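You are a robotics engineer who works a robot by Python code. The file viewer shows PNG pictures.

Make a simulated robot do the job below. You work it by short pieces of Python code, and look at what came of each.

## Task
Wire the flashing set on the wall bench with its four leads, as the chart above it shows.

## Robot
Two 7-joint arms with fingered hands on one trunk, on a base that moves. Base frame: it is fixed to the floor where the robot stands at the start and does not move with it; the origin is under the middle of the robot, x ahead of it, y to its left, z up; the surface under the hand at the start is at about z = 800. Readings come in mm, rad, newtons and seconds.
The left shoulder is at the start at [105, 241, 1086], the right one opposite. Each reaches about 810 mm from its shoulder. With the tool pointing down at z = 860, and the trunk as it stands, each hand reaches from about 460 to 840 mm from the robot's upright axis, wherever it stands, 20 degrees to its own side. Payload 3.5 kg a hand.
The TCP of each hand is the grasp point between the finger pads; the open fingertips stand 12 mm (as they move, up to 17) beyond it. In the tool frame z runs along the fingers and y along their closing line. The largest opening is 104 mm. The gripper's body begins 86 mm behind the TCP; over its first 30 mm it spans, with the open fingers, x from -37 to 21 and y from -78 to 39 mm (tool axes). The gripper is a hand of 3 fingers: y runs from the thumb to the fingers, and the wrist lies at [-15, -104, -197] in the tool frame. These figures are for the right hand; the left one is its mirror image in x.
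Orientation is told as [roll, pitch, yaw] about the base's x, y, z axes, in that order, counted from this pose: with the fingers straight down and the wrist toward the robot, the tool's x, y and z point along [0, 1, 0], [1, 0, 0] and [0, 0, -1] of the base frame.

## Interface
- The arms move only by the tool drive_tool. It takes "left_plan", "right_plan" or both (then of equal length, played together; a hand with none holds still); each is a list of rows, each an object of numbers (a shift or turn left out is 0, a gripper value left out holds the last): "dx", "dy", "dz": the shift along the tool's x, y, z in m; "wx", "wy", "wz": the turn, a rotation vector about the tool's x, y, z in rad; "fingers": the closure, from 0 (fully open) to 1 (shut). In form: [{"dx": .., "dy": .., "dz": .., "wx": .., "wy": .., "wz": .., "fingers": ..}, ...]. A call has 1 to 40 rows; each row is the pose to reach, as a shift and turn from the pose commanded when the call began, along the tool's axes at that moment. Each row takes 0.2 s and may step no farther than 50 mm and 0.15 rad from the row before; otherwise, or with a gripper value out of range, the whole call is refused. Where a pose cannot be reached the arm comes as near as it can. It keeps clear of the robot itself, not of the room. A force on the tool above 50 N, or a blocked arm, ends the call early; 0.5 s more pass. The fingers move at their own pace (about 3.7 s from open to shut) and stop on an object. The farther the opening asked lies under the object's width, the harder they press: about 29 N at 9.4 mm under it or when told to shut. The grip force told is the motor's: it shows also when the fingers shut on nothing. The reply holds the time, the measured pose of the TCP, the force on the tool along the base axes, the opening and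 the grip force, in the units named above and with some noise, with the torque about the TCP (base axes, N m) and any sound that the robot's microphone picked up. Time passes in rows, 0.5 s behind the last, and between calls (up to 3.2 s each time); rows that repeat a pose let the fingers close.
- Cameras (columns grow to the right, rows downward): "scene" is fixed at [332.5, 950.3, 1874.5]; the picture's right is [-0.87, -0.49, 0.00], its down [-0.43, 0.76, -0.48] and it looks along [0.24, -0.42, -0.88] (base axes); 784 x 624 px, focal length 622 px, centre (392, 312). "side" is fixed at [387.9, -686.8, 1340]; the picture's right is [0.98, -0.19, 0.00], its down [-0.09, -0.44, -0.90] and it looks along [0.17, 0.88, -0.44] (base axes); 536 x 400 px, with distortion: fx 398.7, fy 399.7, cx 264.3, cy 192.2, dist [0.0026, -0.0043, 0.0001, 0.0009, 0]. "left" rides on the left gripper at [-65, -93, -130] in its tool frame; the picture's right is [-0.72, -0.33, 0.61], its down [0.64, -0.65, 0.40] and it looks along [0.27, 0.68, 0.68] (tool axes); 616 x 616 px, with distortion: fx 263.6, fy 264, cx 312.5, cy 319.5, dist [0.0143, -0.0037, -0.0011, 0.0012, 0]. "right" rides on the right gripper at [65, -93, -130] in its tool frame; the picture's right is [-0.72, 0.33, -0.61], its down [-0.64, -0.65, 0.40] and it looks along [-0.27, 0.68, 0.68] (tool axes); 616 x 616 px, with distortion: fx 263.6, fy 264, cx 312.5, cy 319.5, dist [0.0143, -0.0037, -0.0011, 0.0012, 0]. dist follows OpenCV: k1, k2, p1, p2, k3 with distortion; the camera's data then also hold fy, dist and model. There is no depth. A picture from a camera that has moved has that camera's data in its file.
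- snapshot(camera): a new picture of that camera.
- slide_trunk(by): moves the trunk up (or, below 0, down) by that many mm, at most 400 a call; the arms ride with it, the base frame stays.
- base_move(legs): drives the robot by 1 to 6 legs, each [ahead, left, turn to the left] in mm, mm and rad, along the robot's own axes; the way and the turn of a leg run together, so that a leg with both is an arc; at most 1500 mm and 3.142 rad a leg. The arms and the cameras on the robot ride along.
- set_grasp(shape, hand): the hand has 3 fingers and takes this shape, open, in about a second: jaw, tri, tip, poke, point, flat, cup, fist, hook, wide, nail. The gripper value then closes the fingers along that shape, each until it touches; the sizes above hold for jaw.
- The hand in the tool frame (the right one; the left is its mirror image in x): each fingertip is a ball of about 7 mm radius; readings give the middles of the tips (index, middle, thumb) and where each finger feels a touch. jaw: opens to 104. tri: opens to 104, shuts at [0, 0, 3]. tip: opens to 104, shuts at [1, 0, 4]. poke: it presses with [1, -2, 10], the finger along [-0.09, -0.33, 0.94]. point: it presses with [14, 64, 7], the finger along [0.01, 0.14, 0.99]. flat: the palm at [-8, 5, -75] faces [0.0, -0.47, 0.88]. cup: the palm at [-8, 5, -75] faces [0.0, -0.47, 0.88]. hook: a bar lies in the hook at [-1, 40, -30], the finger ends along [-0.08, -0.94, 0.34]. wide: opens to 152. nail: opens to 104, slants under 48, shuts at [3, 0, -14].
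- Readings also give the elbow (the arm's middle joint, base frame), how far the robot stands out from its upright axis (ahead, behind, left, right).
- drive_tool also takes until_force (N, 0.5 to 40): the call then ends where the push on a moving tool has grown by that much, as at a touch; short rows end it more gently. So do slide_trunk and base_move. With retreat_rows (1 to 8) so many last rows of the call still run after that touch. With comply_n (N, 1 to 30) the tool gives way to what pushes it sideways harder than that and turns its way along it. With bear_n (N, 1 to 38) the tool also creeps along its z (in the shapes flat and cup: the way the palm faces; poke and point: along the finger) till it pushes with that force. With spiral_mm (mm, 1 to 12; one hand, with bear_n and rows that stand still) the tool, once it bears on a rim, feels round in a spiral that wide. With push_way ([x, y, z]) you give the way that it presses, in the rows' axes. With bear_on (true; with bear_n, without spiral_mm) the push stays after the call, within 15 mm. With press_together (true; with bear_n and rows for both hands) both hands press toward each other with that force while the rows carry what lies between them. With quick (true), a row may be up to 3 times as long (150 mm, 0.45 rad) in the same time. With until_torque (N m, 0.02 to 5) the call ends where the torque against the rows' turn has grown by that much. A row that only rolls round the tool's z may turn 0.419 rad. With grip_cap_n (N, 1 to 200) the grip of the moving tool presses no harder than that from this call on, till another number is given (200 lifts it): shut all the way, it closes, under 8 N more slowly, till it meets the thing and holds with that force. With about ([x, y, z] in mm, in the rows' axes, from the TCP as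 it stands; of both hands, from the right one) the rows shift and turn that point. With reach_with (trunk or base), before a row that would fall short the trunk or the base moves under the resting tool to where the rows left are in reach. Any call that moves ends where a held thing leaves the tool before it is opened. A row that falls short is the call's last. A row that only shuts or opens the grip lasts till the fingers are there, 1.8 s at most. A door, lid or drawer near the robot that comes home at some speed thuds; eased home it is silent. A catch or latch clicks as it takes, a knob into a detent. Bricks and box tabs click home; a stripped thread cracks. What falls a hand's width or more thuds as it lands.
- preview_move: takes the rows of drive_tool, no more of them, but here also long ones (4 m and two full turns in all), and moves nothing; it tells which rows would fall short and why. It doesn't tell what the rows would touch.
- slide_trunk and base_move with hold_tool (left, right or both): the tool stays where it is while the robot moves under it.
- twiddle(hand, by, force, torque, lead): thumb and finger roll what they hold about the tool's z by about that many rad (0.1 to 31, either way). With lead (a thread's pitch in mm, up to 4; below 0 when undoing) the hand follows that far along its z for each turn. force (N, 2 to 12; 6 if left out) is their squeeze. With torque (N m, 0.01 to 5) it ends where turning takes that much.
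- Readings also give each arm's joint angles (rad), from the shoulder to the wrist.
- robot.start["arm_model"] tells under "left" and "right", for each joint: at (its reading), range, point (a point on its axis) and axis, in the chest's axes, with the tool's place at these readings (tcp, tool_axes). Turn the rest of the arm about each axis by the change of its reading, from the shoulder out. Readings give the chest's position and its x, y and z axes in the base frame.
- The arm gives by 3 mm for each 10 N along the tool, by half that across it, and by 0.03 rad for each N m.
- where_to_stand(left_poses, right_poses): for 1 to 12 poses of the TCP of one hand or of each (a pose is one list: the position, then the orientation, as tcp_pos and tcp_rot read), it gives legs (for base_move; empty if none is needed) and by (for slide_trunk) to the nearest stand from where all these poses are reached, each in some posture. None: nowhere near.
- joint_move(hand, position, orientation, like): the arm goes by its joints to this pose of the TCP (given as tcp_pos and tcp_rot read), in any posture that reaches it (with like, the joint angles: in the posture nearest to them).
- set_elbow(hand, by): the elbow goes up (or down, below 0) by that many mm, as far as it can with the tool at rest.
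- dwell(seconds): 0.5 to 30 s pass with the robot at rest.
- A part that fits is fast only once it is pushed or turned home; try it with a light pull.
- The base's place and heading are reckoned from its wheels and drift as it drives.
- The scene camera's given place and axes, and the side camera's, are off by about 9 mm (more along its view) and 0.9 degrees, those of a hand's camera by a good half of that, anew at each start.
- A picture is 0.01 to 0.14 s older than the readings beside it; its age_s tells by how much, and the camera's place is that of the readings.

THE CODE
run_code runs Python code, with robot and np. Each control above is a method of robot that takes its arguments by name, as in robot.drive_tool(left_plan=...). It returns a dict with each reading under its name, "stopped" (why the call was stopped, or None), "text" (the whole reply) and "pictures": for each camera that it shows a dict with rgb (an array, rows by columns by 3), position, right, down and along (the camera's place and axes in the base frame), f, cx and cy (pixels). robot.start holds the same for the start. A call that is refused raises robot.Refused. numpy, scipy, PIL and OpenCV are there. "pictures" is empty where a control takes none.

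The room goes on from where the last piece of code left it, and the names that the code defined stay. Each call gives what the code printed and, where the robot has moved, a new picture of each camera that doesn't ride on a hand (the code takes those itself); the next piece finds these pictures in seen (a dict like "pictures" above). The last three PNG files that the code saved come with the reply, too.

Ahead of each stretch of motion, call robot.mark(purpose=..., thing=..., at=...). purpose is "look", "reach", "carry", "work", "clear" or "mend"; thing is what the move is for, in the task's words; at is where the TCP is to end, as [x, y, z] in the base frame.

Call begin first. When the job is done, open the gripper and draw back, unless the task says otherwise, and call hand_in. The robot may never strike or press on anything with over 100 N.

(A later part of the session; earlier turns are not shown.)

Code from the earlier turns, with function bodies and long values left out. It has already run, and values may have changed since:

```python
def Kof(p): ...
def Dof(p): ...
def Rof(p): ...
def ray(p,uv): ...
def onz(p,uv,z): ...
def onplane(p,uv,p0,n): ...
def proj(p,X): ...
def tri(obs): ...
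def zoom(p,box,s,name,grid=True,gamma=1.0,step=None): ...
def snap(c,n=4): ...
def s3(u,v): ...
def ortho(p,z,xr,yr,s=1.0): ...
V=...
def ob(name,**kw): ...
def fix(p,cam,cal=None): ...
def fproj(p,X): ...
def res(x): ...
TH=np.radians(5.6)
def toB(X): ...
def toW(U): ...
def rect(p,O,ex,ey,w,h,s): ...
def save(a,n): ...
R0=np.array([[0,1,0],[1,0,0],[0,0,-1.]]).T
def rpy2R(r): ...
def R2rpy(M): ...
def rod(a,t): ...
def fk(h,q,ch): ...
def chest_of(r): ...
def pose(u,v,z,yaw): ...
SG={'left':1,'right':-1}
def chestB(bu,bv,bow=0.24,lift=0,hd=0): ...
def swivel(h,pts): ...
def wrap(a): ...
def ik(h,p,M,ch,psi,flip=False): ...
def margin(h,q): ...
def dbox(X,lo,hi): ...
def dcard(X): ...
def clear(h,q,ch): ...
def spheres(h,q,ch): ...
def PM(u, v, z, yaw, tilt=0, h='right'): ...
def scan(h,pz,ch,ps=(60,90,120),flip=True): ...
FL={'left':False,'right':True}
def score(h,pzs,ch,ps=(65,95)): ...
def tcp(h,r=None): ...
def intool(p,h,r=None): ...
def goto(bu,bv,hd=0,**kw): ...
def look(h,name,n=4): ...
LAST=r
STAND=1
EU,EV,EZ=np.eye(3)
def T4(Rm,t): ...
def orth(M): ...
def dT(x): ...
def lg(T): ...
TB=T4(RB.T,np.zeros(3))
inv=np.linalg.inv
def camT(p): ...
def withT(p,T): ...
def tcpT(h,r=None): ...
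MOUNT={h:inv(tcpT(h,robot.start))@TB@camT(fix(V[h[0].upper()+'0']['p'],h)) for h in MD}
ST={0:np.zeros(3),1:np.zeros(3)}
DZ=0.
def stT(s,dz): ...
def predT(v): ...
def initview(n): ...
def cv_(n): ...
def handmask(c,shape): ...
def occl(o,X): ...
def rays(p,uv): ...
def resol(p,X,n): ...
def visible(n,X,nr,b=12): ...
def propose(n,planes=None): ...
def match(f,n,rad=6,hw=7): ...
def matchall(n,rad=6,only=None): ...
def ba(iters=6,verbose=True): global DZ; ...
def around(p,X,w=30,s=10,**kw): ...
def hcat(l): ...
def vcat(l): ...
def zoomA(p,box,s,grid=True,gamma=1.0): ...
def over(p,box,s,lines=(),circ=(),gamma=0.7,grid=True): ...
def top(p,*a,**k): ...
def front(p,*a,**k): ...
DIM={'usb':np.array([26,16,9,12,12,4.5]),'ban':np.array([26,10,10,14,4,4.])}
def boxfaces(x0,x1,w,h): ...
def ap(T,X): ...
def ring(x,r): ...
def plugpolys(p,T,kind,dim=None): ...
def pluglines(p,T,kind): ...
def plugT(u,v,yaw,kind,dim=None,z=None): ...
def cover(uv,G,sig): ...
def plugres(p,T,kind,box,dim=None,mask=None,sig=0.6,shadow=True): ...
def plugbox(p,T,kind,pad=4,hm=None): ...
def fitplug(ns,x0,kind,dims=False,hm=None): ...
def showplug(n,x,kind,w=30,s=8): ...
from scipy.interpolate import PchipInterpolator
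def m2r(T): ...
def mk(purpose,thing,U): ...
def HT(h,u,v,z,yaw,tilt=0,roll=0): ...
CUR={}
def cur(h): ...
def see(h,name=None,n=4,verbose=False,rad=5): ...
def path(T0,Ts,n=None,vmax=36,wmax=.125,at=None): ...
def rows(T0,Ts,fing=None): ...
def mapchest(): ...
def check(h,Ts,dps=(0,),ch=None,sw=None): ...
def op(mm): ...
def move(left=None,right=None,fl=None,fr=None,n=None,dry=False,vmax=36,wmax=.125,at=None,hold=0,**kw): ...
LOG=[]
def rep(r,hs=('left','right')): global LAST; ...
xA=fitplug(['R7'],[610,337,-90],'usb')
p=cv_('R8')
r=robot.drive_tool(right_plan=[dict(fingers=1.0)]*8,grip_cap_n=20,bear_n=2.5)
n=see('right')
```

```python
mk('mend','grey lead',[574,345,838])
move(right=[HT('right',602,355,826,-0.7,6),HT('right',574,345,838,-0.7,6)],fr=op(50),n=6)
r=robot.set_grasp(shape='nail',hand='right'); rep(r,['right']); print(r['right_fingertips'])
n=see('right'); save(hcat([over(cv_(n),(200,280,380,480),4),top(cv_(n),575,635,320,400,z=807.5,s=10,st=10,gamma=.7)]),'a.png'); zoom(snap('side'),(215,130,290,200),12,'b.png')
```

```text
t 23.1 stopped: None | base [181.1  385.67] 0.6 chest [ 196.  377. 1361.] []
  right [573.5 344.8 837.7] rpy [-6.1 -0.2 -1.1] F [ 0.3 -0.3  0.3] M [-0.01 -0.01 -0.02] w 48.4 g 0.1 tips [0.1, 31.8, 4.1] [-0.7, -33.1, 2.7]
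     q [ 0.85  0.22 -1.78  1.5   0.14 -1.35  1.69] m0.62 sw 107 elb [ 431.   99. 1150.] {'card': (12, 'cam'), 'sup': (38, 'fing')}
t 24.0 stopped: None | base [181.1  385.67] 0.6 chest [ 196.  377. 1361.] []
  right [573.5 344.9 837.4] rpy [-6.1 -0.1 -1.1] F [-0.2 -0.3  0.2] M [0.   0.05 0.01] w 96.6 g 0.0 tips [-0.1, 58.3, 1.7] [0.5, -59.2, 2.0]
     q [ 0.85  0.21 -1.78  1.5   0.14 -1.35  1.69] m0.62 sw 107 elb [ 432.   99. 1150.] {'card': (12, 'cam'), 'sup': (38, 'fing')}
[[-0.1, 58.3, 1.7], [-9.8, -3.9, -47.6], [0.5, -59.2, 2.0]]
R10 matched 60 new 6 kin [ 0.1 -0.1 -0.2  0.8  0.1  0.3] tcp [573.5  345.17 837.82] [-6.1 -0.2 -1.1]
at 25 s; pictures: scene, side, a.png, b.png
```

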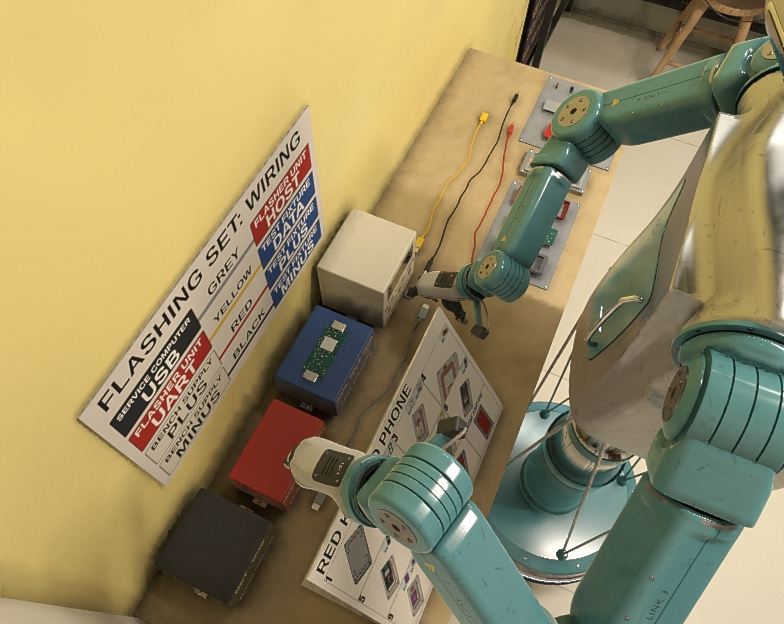

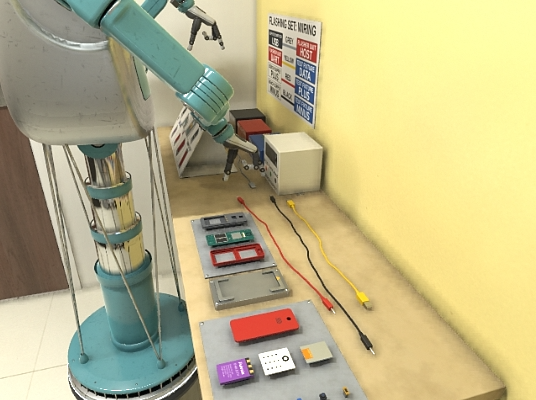

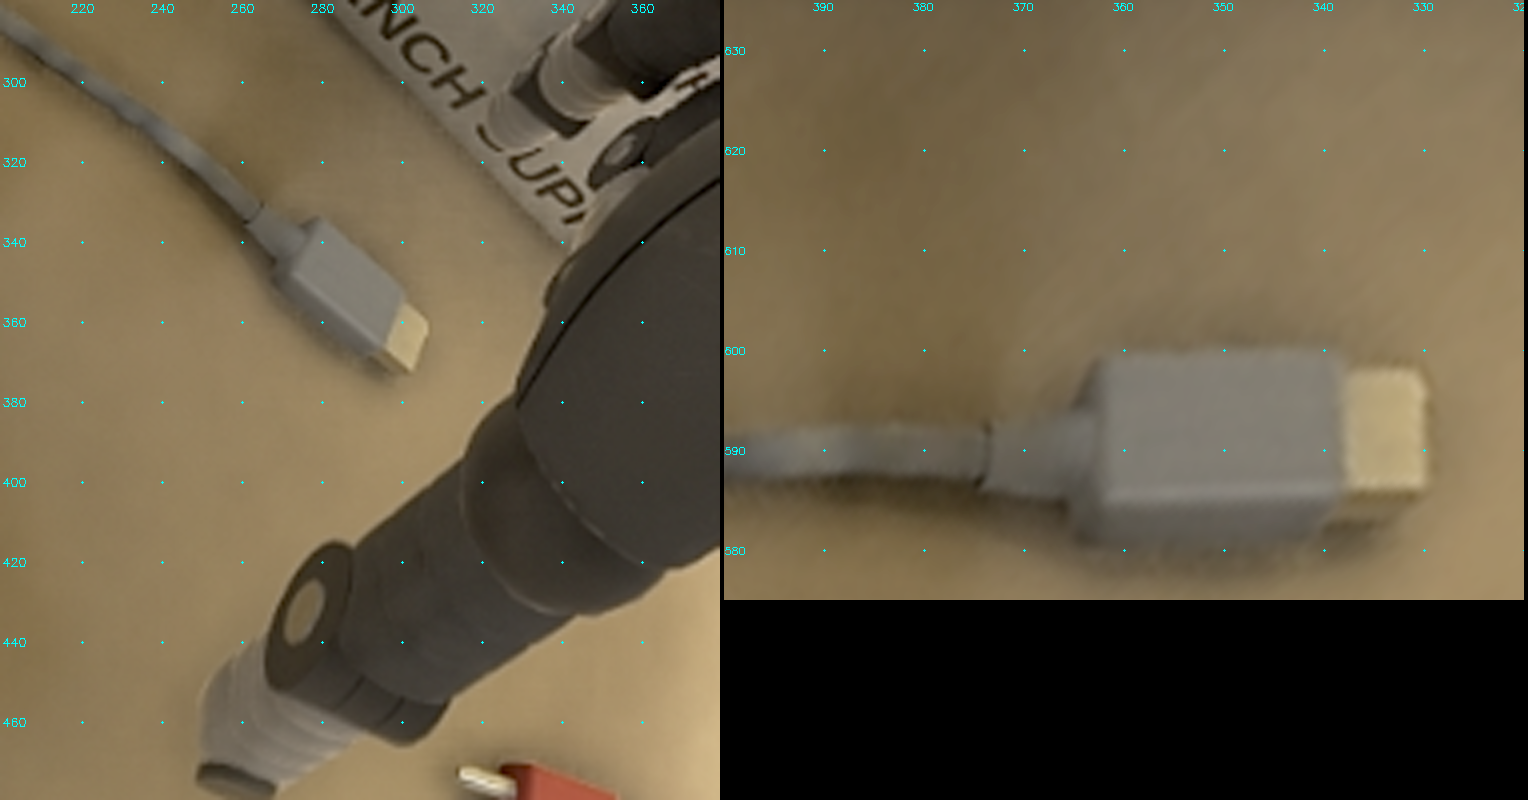

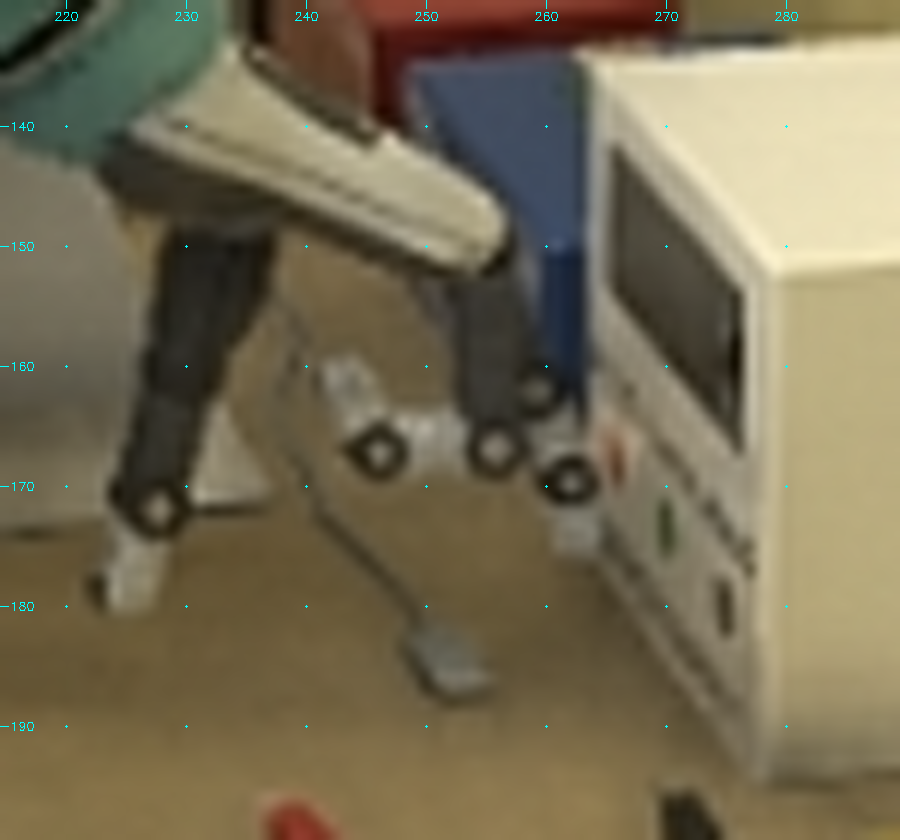

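```python
DIM['usb']=np.array([24.5,15.3,7.5,12,12,4.5])
print(fitplug(['R10'],[592.7,338,-88],'usb',True)); xA=fitplug(['R10'],[592.7,338,-88],'usb'); print(xA)
mk('reach','grey lead',[593,353,803])
move(right=[HT('right',592,353,826,2,6)],fr=op(26),n=14)
print(LAST['right_fingertips'])
n=see('right'); save(over(cv_(n),(240,280,400,440),6,circ=[(ap(cur('right'),X),7) for X in LAST['right_fingertips']],lines=pluglines(cv_(n),plugT(*xA,'usb'),'usb')),'a.png'); zoom(snap('side'),(215,130,290,200),12,'b.png')
```

```text
[593.73 336.95 -89.05  24.4   15.57   5.91   8.49]
[592.91 338.02 -87.99]
t 28.4 stopped: None | base [181.1  385.67] 0.6 chest [ 196.  377. 1361.] []
  right [592.1 353.2 826. ] rpy [-5.8  0.1  2. ] F [-0.2 -0.3  0.1] M [-0.01 -0.02  0.01] w 27.0 g 0.1 tips [2.5, 21.2, -14.2] [2.2, -21.6, -15.7]
     q [ 0.88  0.18 -1.81  1.38  0.17 -1.23  1.65] m0.58 sw 104 elb [ 436.  111. 1154.] {'card': (11, 'cam'), 'sup': (20, 'fing')}
[[2.5, 21.2, -14.2], [-9.8, -3.9, -47.6], [2.2, -21.6, -15.7]]
R11 matched 59 new 3 kin [-0.5  0.3 -0.4  1.1  0.2  0.9] tcp [591.43 353.39 825.76] [-5.8  0.1  2. ]
at 28 s; pictures: scene, side, a.png, b.png
```

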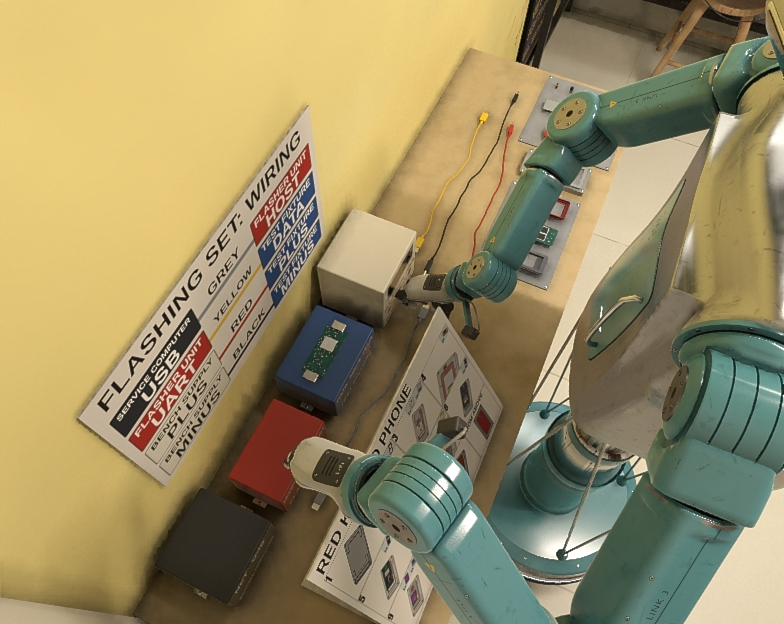

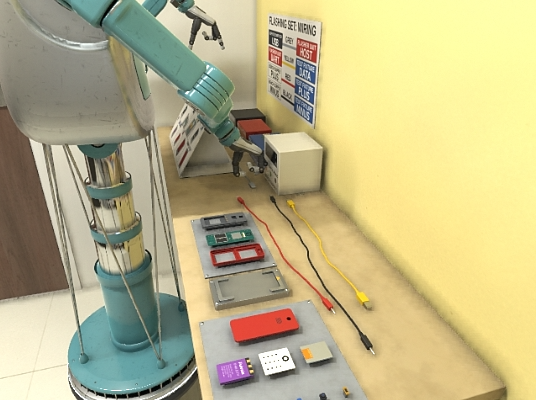

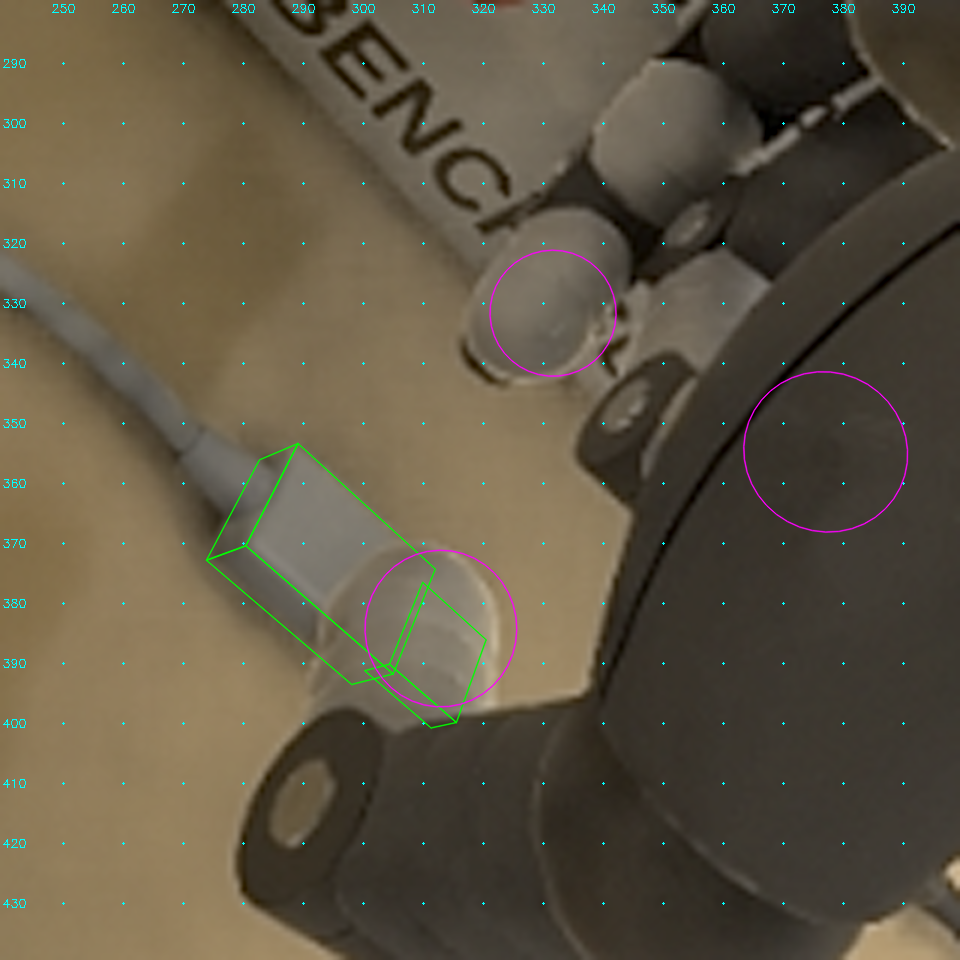

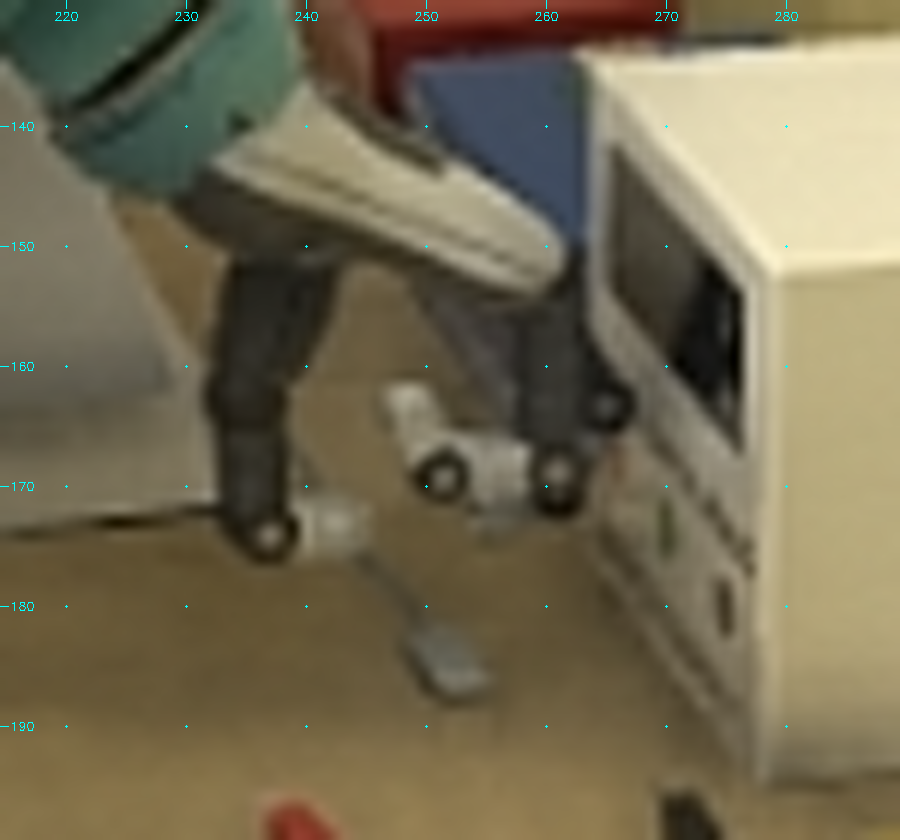

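```python
r=move(right=[HT('right',591.3,352,805,2,6),HT('right',591.3,352,790,2,6)],n=12,until_force=3)
n=see('right'); a1=over(cv_(n),(270,300,380,420),6,lines=pluglines(cv_(n),plugT(*xA,'usb'),'usb'))
save(a1,'a.png'); zoom(snap('side'),(220,145,290,205),12,'b.png')
```

```text
t 31.6 stopped: stopped in row 12 (right hand): the force on the tool changed by as much as was asked; the commanded pose now lies on the row's line, as far along as the tool got | base [181.1  385.67] 0.6 chest [ 196.  377. 1361.] ['right_touch: [[6.5, 15.2, -6.5], -, -]', "stopped in row 12 (right hand): the force on the tool changed by as much as was asked; the commanded pose now lies on the row's line, as far along as the tool got"]
  right [592.9 351.3 792.8] rpy [-6.2 -0.1  2.1] F [-0.5  0.   2.7] M [ 0.03 -0.06  0.02] w 26.0 g 0.0 tips [2.1, 20.6, -14.1] [2.2, -21.6, -15.7]
     q [ 0.82  0.13 -1.81  1.23  0.12 -1.14  1.66] m0.53 sw 105 elb [ 424.  125. 1141.] {'card': (20, 'cam'), 'sup': (20, 'fing')}
R12 matched 26 new 6 kin [-0.  -0.1 -0.2  0.7  0.5  1. ] tcp [592.84 351.55 793.01] [-6.2 -0.2  2. ]
at 32 s; pictures: scene, side, a.png, b.png
```

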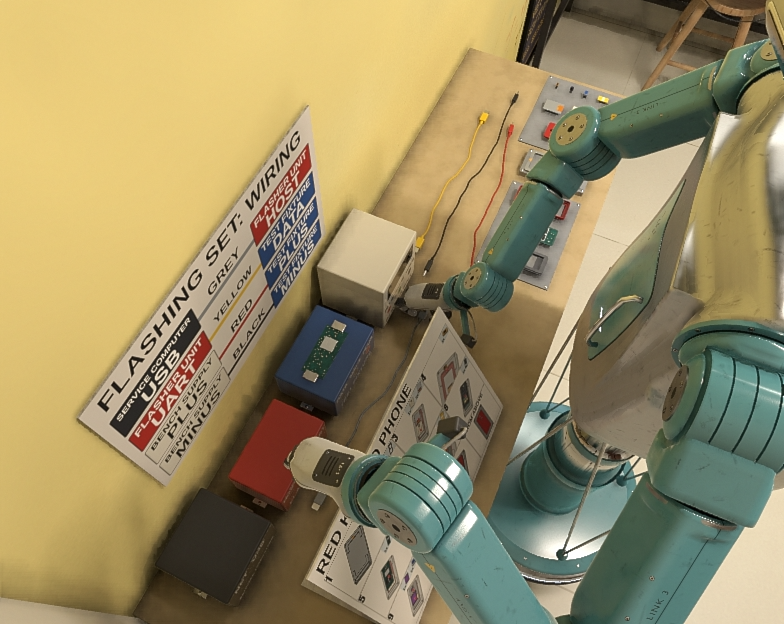

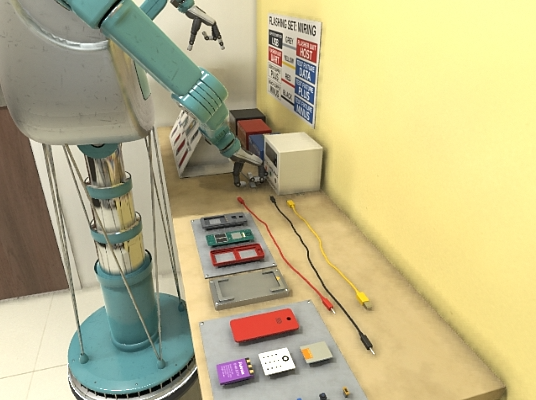

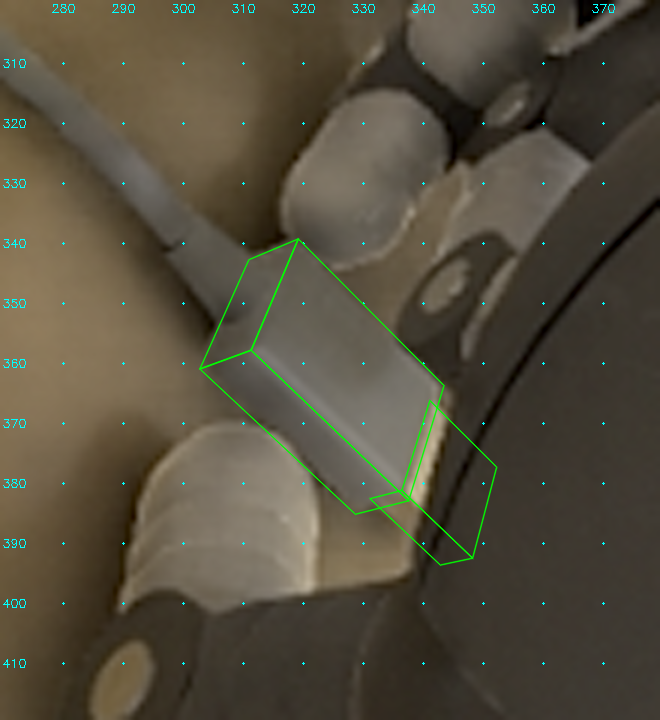

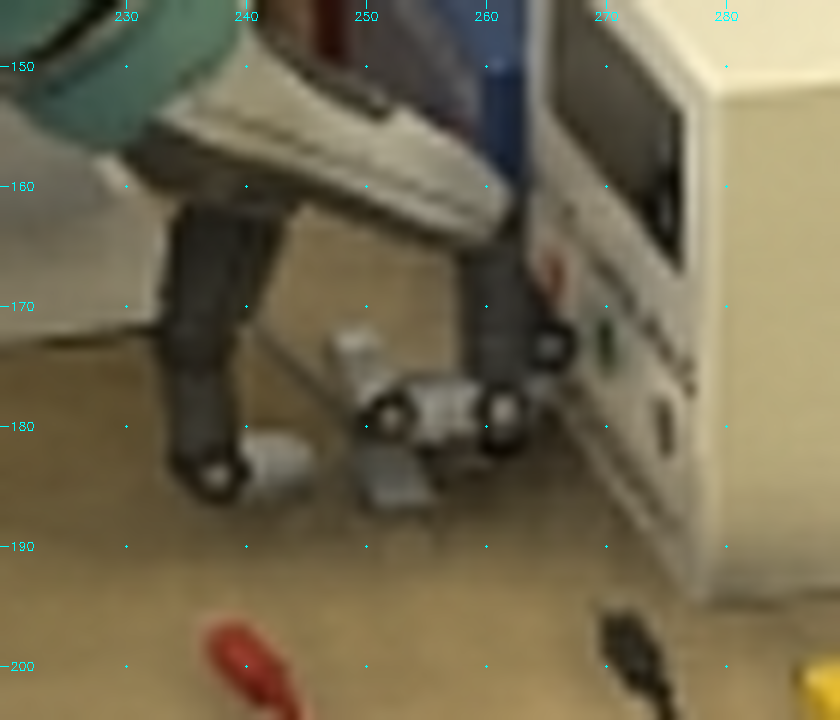

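```python
r=robot.drive_tool(right_plan=[dict(fingers=1.0)]*10,grip_cap_n=6,bear_n=3); rep(r,['right'])
n=see('right'); save(over(cv_(n),(280,310,370,410),8,lines=pluglines(cv_(n),plugT(*xA,'usb'),'usb')),'a.png'); zoom(snap('side'),(220,145,290,205),12,'b.png')
```

```text
t 34.5 stopped: None | base [181.1  385.67] 0.6 chest [ 196.  377. 1361.] ['left_mean force: [0.16, -0.05, 0.07]', 'right_mean force: [-0.17, -0.19, 2.93]', 'right_touch: [[3.5, 9.5, -10.8], -, [1.9, -9.5, -13.5]]']
  right [590.6 351.6 792.7] rpy [-6.2 -0.1  2.1] F [-1.  -0.1  4.1] M [ 0.03 -0.06  0.04] w 11.9 g 5.9 tips [3.1, 12.6, -13.6] [2.8, -16.0, -15.6]
     q [ 0.81  0.13 -1.81  1.23  0.12 -1.14  1.66] m0.53 sw 105 elb [ 423.  125. 1140.] {'card': (20, 'cam'), 'sup': (21, 'fing')}
R13 matched 33 new 1 kin [ 0.4 -0.7  0.3  0.9  0.3  1.1] tcp [591.57 352.06 793.12] [-6.1 -0.2  2.1]
at 35 s; pictures: scene, side, a.png, b.png
```

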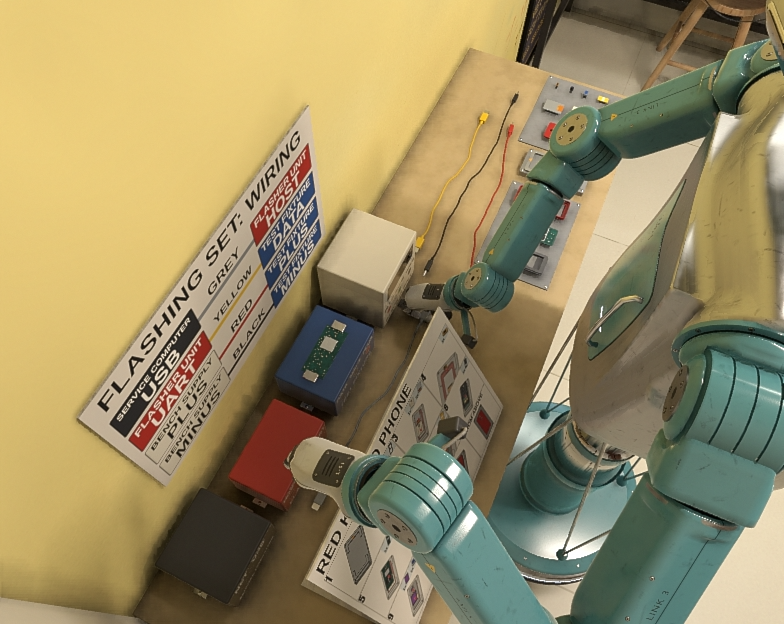

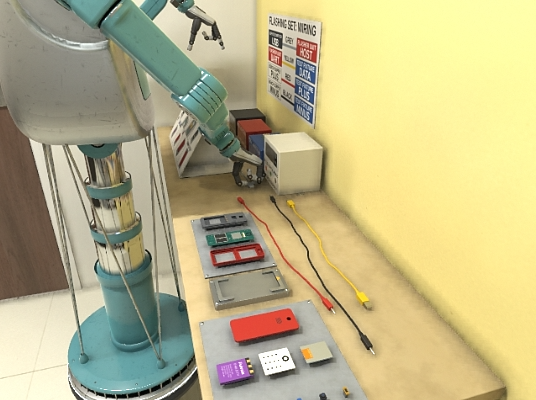

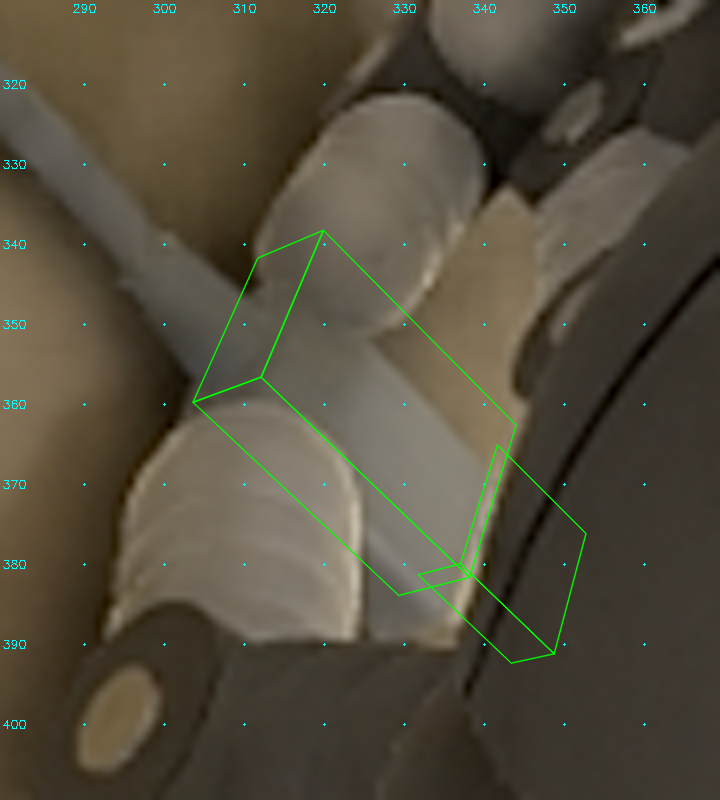

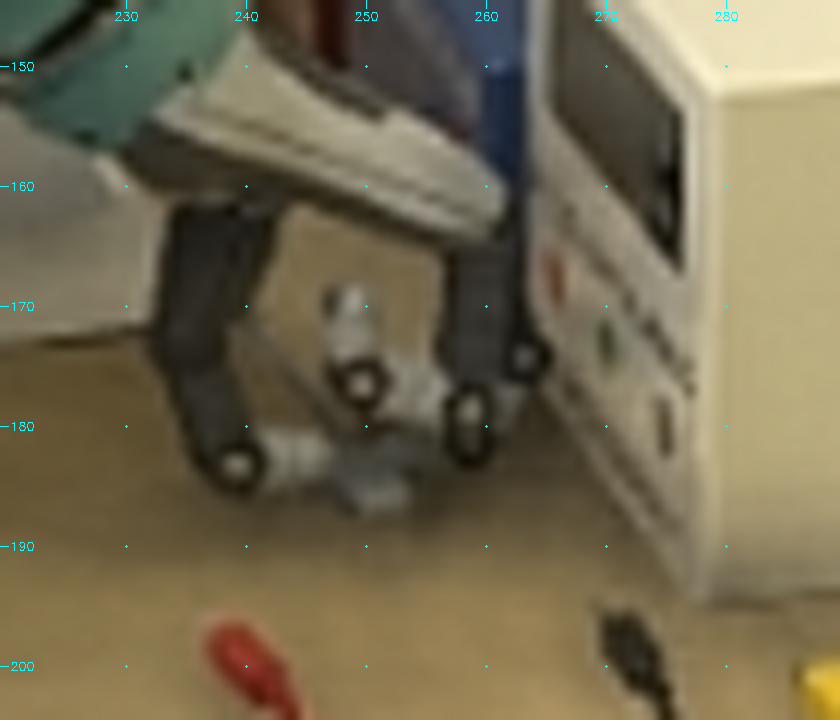

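```python
mk('carry','grey lead',[575,-20,835])
r=move(right=[HT('right',591.5,351,806,2,6),HT('right',585,330,825,2,6)],n=7,grip_cap_n=10)
n=see('right'); save(hcat([over(cv_(k),(280,310,370,410),8) for k in ('R13',n)]),'a.png'); zoom(snap('side'),(215,135,285,195),12,'b.png')
```

```text
t 36.3 stopped: None | base [181.1  385.67] 0.6 chest [ 196.  377. 1361.] ['right_touch: [[1.5, 7.2, -10.3], -, [1.4, -8.9, -11.0]]']
  right [585.8 329.2 824.3] rpy [-6.3  0.3  2.2] F [-0.4  0.6 -0.4] M [-0.01 -0.01 -0.02] w 11.4 g 10.3 tips [3.1, 12.6, -13.6] [2.8, -16.0, -15.6]
     q [ 0.86  0.25 -1.79  1.45  0.14 -1.24  1.63] m0.65 sw 104 elb [ 431.   89. 1152.] {'card': (32, 'cam'), 'sup': (26, 'fing')}
R14 matched 56 new 4 kin [-0.5 -0.4  0.1 -0.7  0.8  0.6] tcp [585.68 329.62 824.04] [-6.3  0.3  2.1]
at 36 s; pictures: scene, side, a.png, b.png
```

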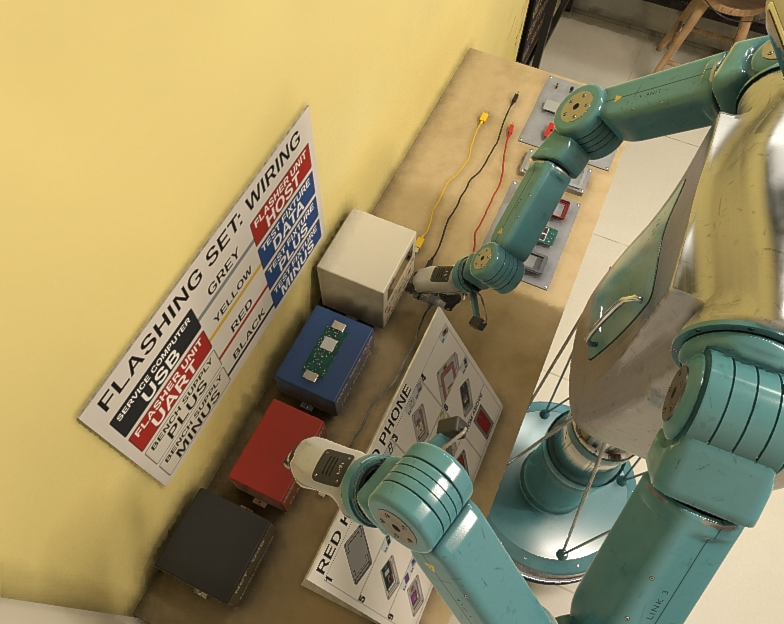

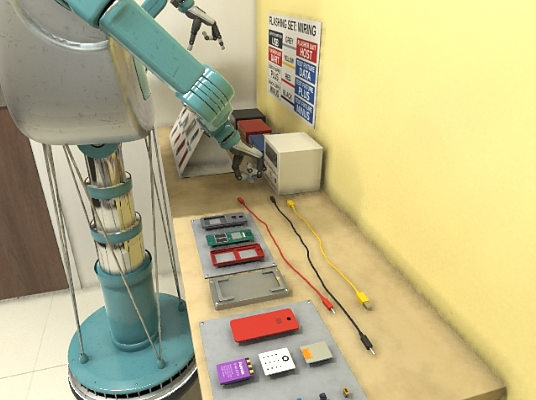

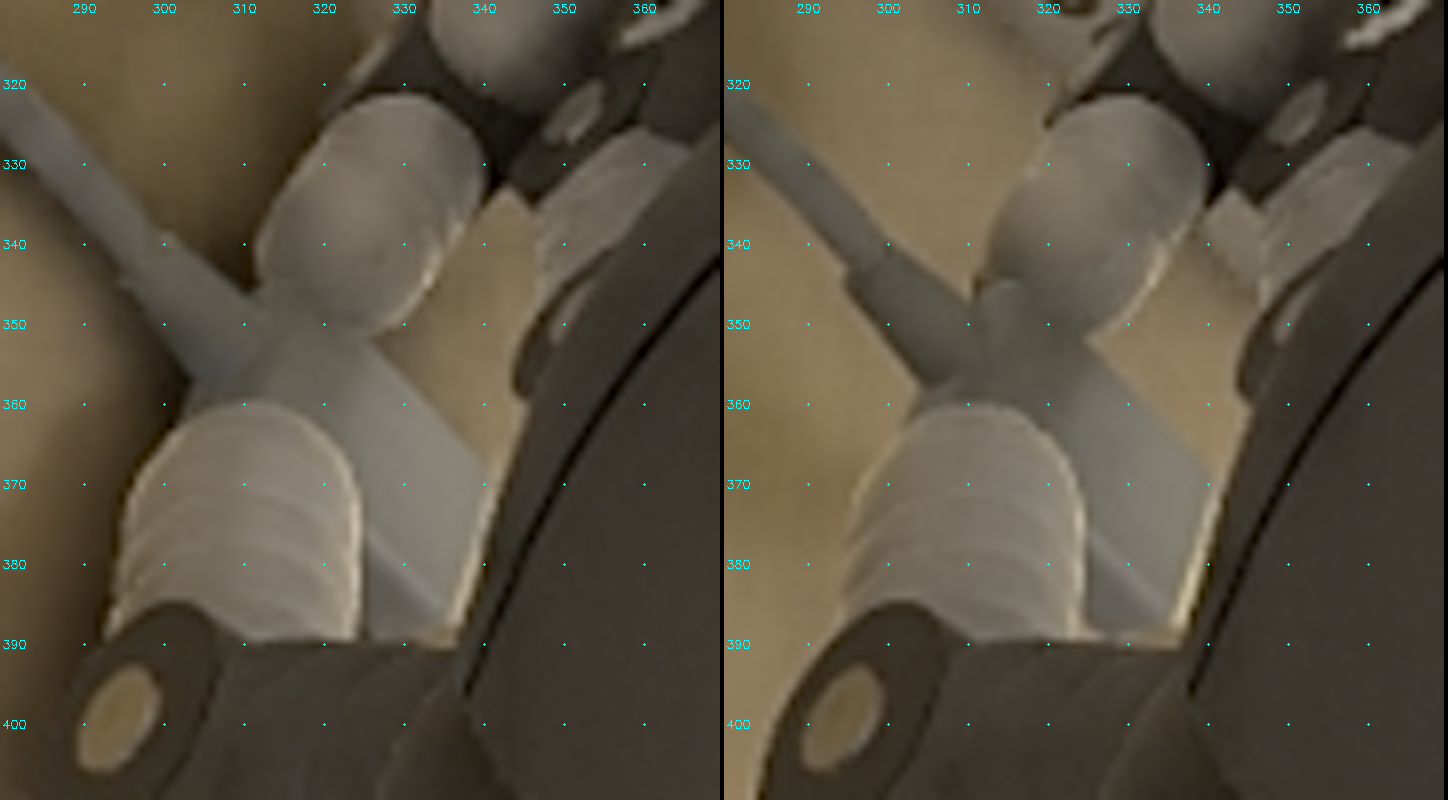

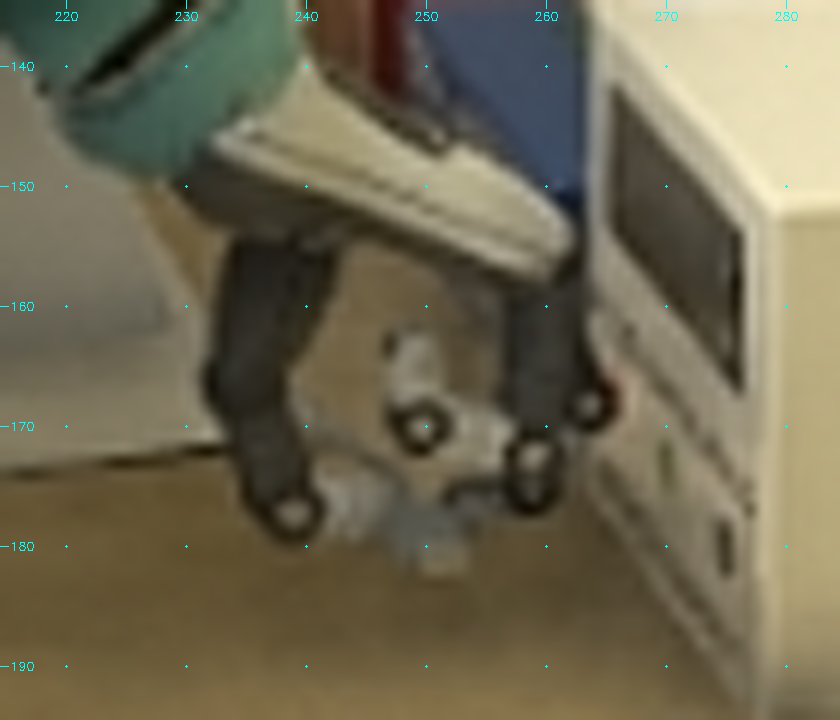

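```python
LIFT=1361-(1090.9-358*np.cos(.2404))-358
def CB(bu,bv,hd=0,dz=0): return chestB(bu,bv,0.037,LIFT+dz,hd)
def spheres(h,q,ch):
    p,M,pts,ax=fk(h,q,ch); g=-SG[h]; X=[];r=[];nm=[]
    def seg(a,b,ra,rb,n,k):
        for t in np.linspace(0,1,n): X.append(a+(b-a)*t); r.append(ra+(rb-ra)*t); nm.append(k)
    seg(pts[1],pts[3],56,48,7,'upper'); seg(pts[3]-ax[3]*22,pts[3]+ax[3]*22,52,52,2,'elbow'); seg(pts[4],pts[5],42,38,8,'fore'); seg(pts[5]-ax[5]*16,pts[5]+ax[5]*16,38,38,2,'wrist')
    T=lambda x,y,z:p+M@np.array([g*x,y,z])
    seg(pts[5],T(-15,-62,-142),34,34,3,'flange'); seg(T(-10,-45,-118),T(-8,15,-82),28,22,5,'palm'); seg(T(68,-100,-138),T(68,-100,-138),22,22,1,'cam')
    seg(T(3,-38,-85),T(2,-37,-15),16,9,3,'thumb'); seg(T(3,30,-65),T(3,43,-38),11,9,3,'fing')
    return np.array(X),np.array(r),nm
for bv in (378,300):
  for v in (360,335,315):
    for tl in (0,):
        print(bv,v); check('left',[HT('left',585,v,z,0,tl) for z in (900,860,830,793)],(0,),CB(181,bv),120); check('left',[HT('left',585,v,z,0,tl) for z in (900,860,830,793)],(0,),CB(181,bv),90)
print('insertion')
for tl in (0,-6):
  for bv,hd in [(470,-10),(500,-10),(500,-20),(520,-30)]:
    print(tl,bv,hd); check('left',[HT('left',u,869,829,-90,tl) for u in (617,632)],(-30,0,20),CB(190,bv,hd),100)
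```

```text
378 360
  check left sw 120 margin 0.47 {'card': (5, 'fore', 3), 'sup': (12, 'fing', 0)} q_end [ 0.69  0.06 -1.62  1.16  0.01 -1.1   1.62]
  check left sw 90 margin 0.39 {'card': (3, 'fore', 3), 'sup': (12, 'fing', 1)} q_end [ 0.95 -0.01 -2.07  1.16  0.28 -1.05  1.95]
378 335
  check left sw 120 margin 0.38 {'card': (16, 'fore', 3), 'sup': (12, 'fing', 0)} q_end [ 0.71 -0.02 -1.65  1.07  0.03 -1.09  1.64]
  check left sw 90 margin 0.30 {'sup': (12, 'fing', 1), 'card': (14, 'fore', 3)} q_end [ 0.95 -0.1  -2.09  1.07  0.32 -1.04  1.94]
378 315
  check left sw 120 margin 0.30 {'card': (26, 'fore', 3), 'sup': (12, 'fing', 0)} q_end [ 0.71 -0.1  -1.67  0.98  0.05 -1.07  1.65]
  check left sw 90 margin 0.23 {'sup': (12, 'fing', 1), 'card': (23, 'fore', 3)} q_end [ 0.94 -0.17 -2.11  0.98  0.36 -1.02  1.93]
300 360
  check left sw 120 margin 0.64 {'card': (10, 'fore', 3), 'sup': (12, 'fing', 0)} q_end [ 0.61  0.31 -1.49  1.38 -0.06 -1.06  1.52]
  check left sw 90 margin 0.57 {'card': (4, 'fore', 3), 'sup': (12, 'fing', 1)} q_end [ 0.93  0.25 -2.    1.38  0.15 -1.05  1.92]
300 335
  check left sw 120 margin 0.62 {'card': (19, 'fore', 3), 'sup': (12, 'fing', 0)} q_end [ 0.64  0.23 -1.54  1.32 -0.04 -1.08  1.56]
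  check left sw 90 margin 0.54 {'sup': (12, 'fing', 1), 'card': (12, 'fore', 3)} q_end [ 0.95  0.17 -2.03  1.32  0.19 -1.06  1.93]
300 315
  check left sw 120 margin 0.57 {'card': (26, 'fore', 3), 'sup': (12, 'fing', 0)} q_end [ 0.66  0.17 -1.57  1.27 -0.02 -1.09  1.58]
  check left sw 90 margin 0.50 {'sup': (12, 'fing', 1), 'card': (18, 'fore', 3)} q_end [ 0.95  0.1  -2.05  1.27  0.22 -1.06  1.95]
insertion
0 470 -10
  check left sw 70 margin 0.47 {'card': (31, 'fore', 1), 'side': (10, 'wrist', 0), 'box': (7, 'thumb', 1)} q_end [ 0.75  0.86 -1.34  0.5   2.39 -1.2  -2.22]
  check left sw 100 margin 0.47 {'card': (18, 'fore', 1), 'side': (9, 'wrist', 0), 'box': (7, 'thumb', 1)} q_end [ 0.59  0.79 -0.72  0.5   1.86 -1.31 -2.15]
  check left sw 120 margin 0.47 {'card': (6, 'fore', 1), 'side': (9, 'wrist', 0), 'box': (7, 'thumb', 1)} q_end [ 0.54  0.72 -0.34  0.5   1.52 -1.4  -2.14]
0 500 -10
  check left sw 70 margin 0.49 {'side': (9, 'wrist', 0), 'box': (7, 'thumb', 1), 'card': (48, 'fore', 1)} q_end [ 0.74  0.92 -1.37  0.73  2.37 -1.07 -2.11]
  check left sw 100 margin 0.69 {'card': (34, 'fore', 1), 'side': (8, 'wrist', 0), 'box': (7, 'thumb', 1)} q_end [ 0.51  0.83 -0.69  0.73  1.84 -1.23 -2.  ]
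  check left sw 120 margin 0.64 {'card': (20, 'fore', 1), 'side': (8, 'wrist', 0), 'box': (7, 'thumb', 1)} q_end [ 0.43  0.72 -0.31  0.73  1.51 -1.36 -1.98]
0 500 -20
  check left sw 70 margin 0.57 {'side': (9, 'wrist', 0), 'box': (7, 'thumb', 1)} q_end [ 0.26  1.11 -0.85  0.93  2.3  -1.02 -2.08]
  check left sw 100 margin 0.77 {'card': (36, 'fore', 1), 'side': (8, 'wrist', 0), 'box': (7, 'thumb', 1)} q_end [ 0.05  0.91 -0.19  0.93  1.78 -1.23 -1.96]
  check left sw 120 margin 0.61 {'card': (19, 'fore', 1), 'side': (8, 'wrist', 0), 'box': (7, 'thumb', 1)} q_end [ 0.04  0.76  0.13  0.93  1.47 -1.39 -1.95]
0 520 -30
  check left sw 70 margin 0.64 {'side': (3, 'fore', 0), 'box': (7, 'thumb', 1)} q_end [-0.38  1.1  -0.18  1.1   2.22 -0.96 -2.04]
  check left sw 100 margin 0.72 {'card': (39, 'fore', 0), 'side': (8, 'wrist', 0), 'box': (7, 'thumb', 1)} q_end [-0.36  0.84  0.26  1.1   1.72 -1.23 -1.91]
  check left sw 120 margin 0.58 {'card': (20, 'fore', 1), 'side': (8, 'wrist', 0), 'box': (7, 'thumb', 1)} q_end [-0.28  0.67  0.5   1.1   1.43 -1.41 -1.91]
-6 470 -10
  unreachable row 1
  check left sw 70 margin 0.30 {'card': (23, 'fore', 0), 'side': (10, 'wrist', 0), 'box': (11, 'palm', 0)} q_end None
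  unreachable row 1
  check left sw 100 margin 0.30 {'card': (12, 'fore', 0), 'side': (9, 'wrist', 0), 'box': (11, 'palm', 0)} q_end None
  unreachable row 1
  check left sw 120 margin 0.30 {'card': (4, 'fore', 0), 'side': (9, 'wrist', 0), 'box': (11, 'palm', 0)} q_end None
-6 500 -10
  check left sw 70 margin 0.41 {'card': (38, 'fore', 1), 'side': (9, 'wrist', 0), 'box': (2, 'thumb', 1)} q_end [ 0.81  0.78 -1.43  0.45  2.38 -1.25 -2.11]
  check left sw 100 margin 0.41 {'card': (25, 'fore', 1), 'side': (8, 'wrist', 0), 'box': (2, 'thumb', 1)} q_end [ 0.68  0.73 -0.82  0.45  1.85 -1.35 -2.05]
  check left sw 120 margin 0.41 {'card': (13, 'fore', 1), 'side': (8, 'wrist', 0), 'box': (2, 'thumb', 1)} q_end [ 0.62  0.67 -0.45  0.45  1.51 -1.43 -2.04]
-6 500 -20
  check left sw 70 margin 0.57 {'side': (9, 'wrist', 0), 'box': (2, 'thumb', 1)} q_end [ 0.42  1.05 -1.    0.77  2.3  -1.14 -2.04]
  check left sw 100 margin 0.68 {'card': (31, 'fore', 1), 'side': (8, 'wrist', 0), 'box': (2, 'thumb', 1)} q_end [ 0.21  0.9  -0.33  0.77  1.78 -1.33 -1.95]
  check left sw 120 margin 0.54 {'card': (14, 'fore', 1), 'side': (8, 'wrist', 0), 'box': (2, 'thumb', 1)} q_end [ 0.18  0.78  0.01  0.77  1.46 -1.46 -1.94]
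-6 520 -30
  check left sw 70 margin 0.64 {'side': (8, 'wrist', 0), 'box': (2, 'thumb', 1)} q_end [-0.21  1.11 -0.35  0.99  2.22 -1.07 -1.99]
  check left sw 100 margin 0.70 {'card': (37, 'fore', 1), 'side': (8, 'wrist', 0), 'box': (2, 'thumb', 1)} q_end [-0.25  0.87  0.16  0.99  1.73 -1.31 -1.88]
  check left sw 120 margin 0.52 {'card': (16, 'fore', 1), 'side': (8, 'wrist', 0), 'box': (2, 'thumb', 1)} q_end [-0.18  0.72  0.42  0.99  1.42 -1.48 -1.88]
at 36 s; pictures: none, as the robot has not moved
```

```python
print('side wall',[onz(cv_('L2'),uv,800) for uv in [(337,497),(374,615)]],onz(cv_('S'),(132,615),800))
r=robot.set_grasp(shape='nail',hand='left'); LAST=r
Lp=[HT('left',555,560,1150,0),HT('left',565,370,1100,0),HT('left',572,318,960,0),HT('left',575,316,880,0)]
Rp=[HT('right',578,220,832,2,6),HT('right',578,90,835,2,6),HT('right',580,-20,835,2,6),HT('right',580,-65,835,2,6)]
move(left=Lp,right=Rp,dry=True,n=22)
```

```text
side wall [array([ 552.66, 1026.21,  800.  ]), array([ 403.83, 1031.91,  800.  ])] [ 792.52 1030.84  800.  ]
  check left sw 116 margin -0.01 {'sup': (22, 'fing', 27), 'card': (41, 'fore', 27)} q_end [ 0.86  0.03 -1.68  1.42  0.17 -1.38  1.65]
  check left sw 136 margin -0.11 {'sup': (22, 'fing', 27)} q_end [ 0.64  0.02 -1.4   1.42 -0.04 -1.39  1.41]
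  check left sw 156 margin -0.19 {'sup': (22, 'fing', 27)} q_end [ 0.43 -0.04 -1.13  1.42 -0.25 -1.36  1.17]
  check right sw 84 margin 0.47 {'card': (38, 'cam', 0), 'sup': (13, 'fing', 0)} q_end [ 0.16  1.06 -0.77  1.5   0.37 -0.46  0.77]
  check right sw 104 margin 0.67 {'card': (38, 'cam', 0), 'sup': (13, 'fing', 0)} q_end [-0.05  0.86 -0.34  1.5   0.52 -0.57  0.32]
  check right sw 124 margin 0.68 {'card': (38, 'cam', 0), 'sup': (13, 'fing', 0)} q_end [-0.11  0.64 -0.03  1.5   0.56 -0.7  -0.04]
28 rows every row is in reach
at 37 s; pictures: scene, side
```

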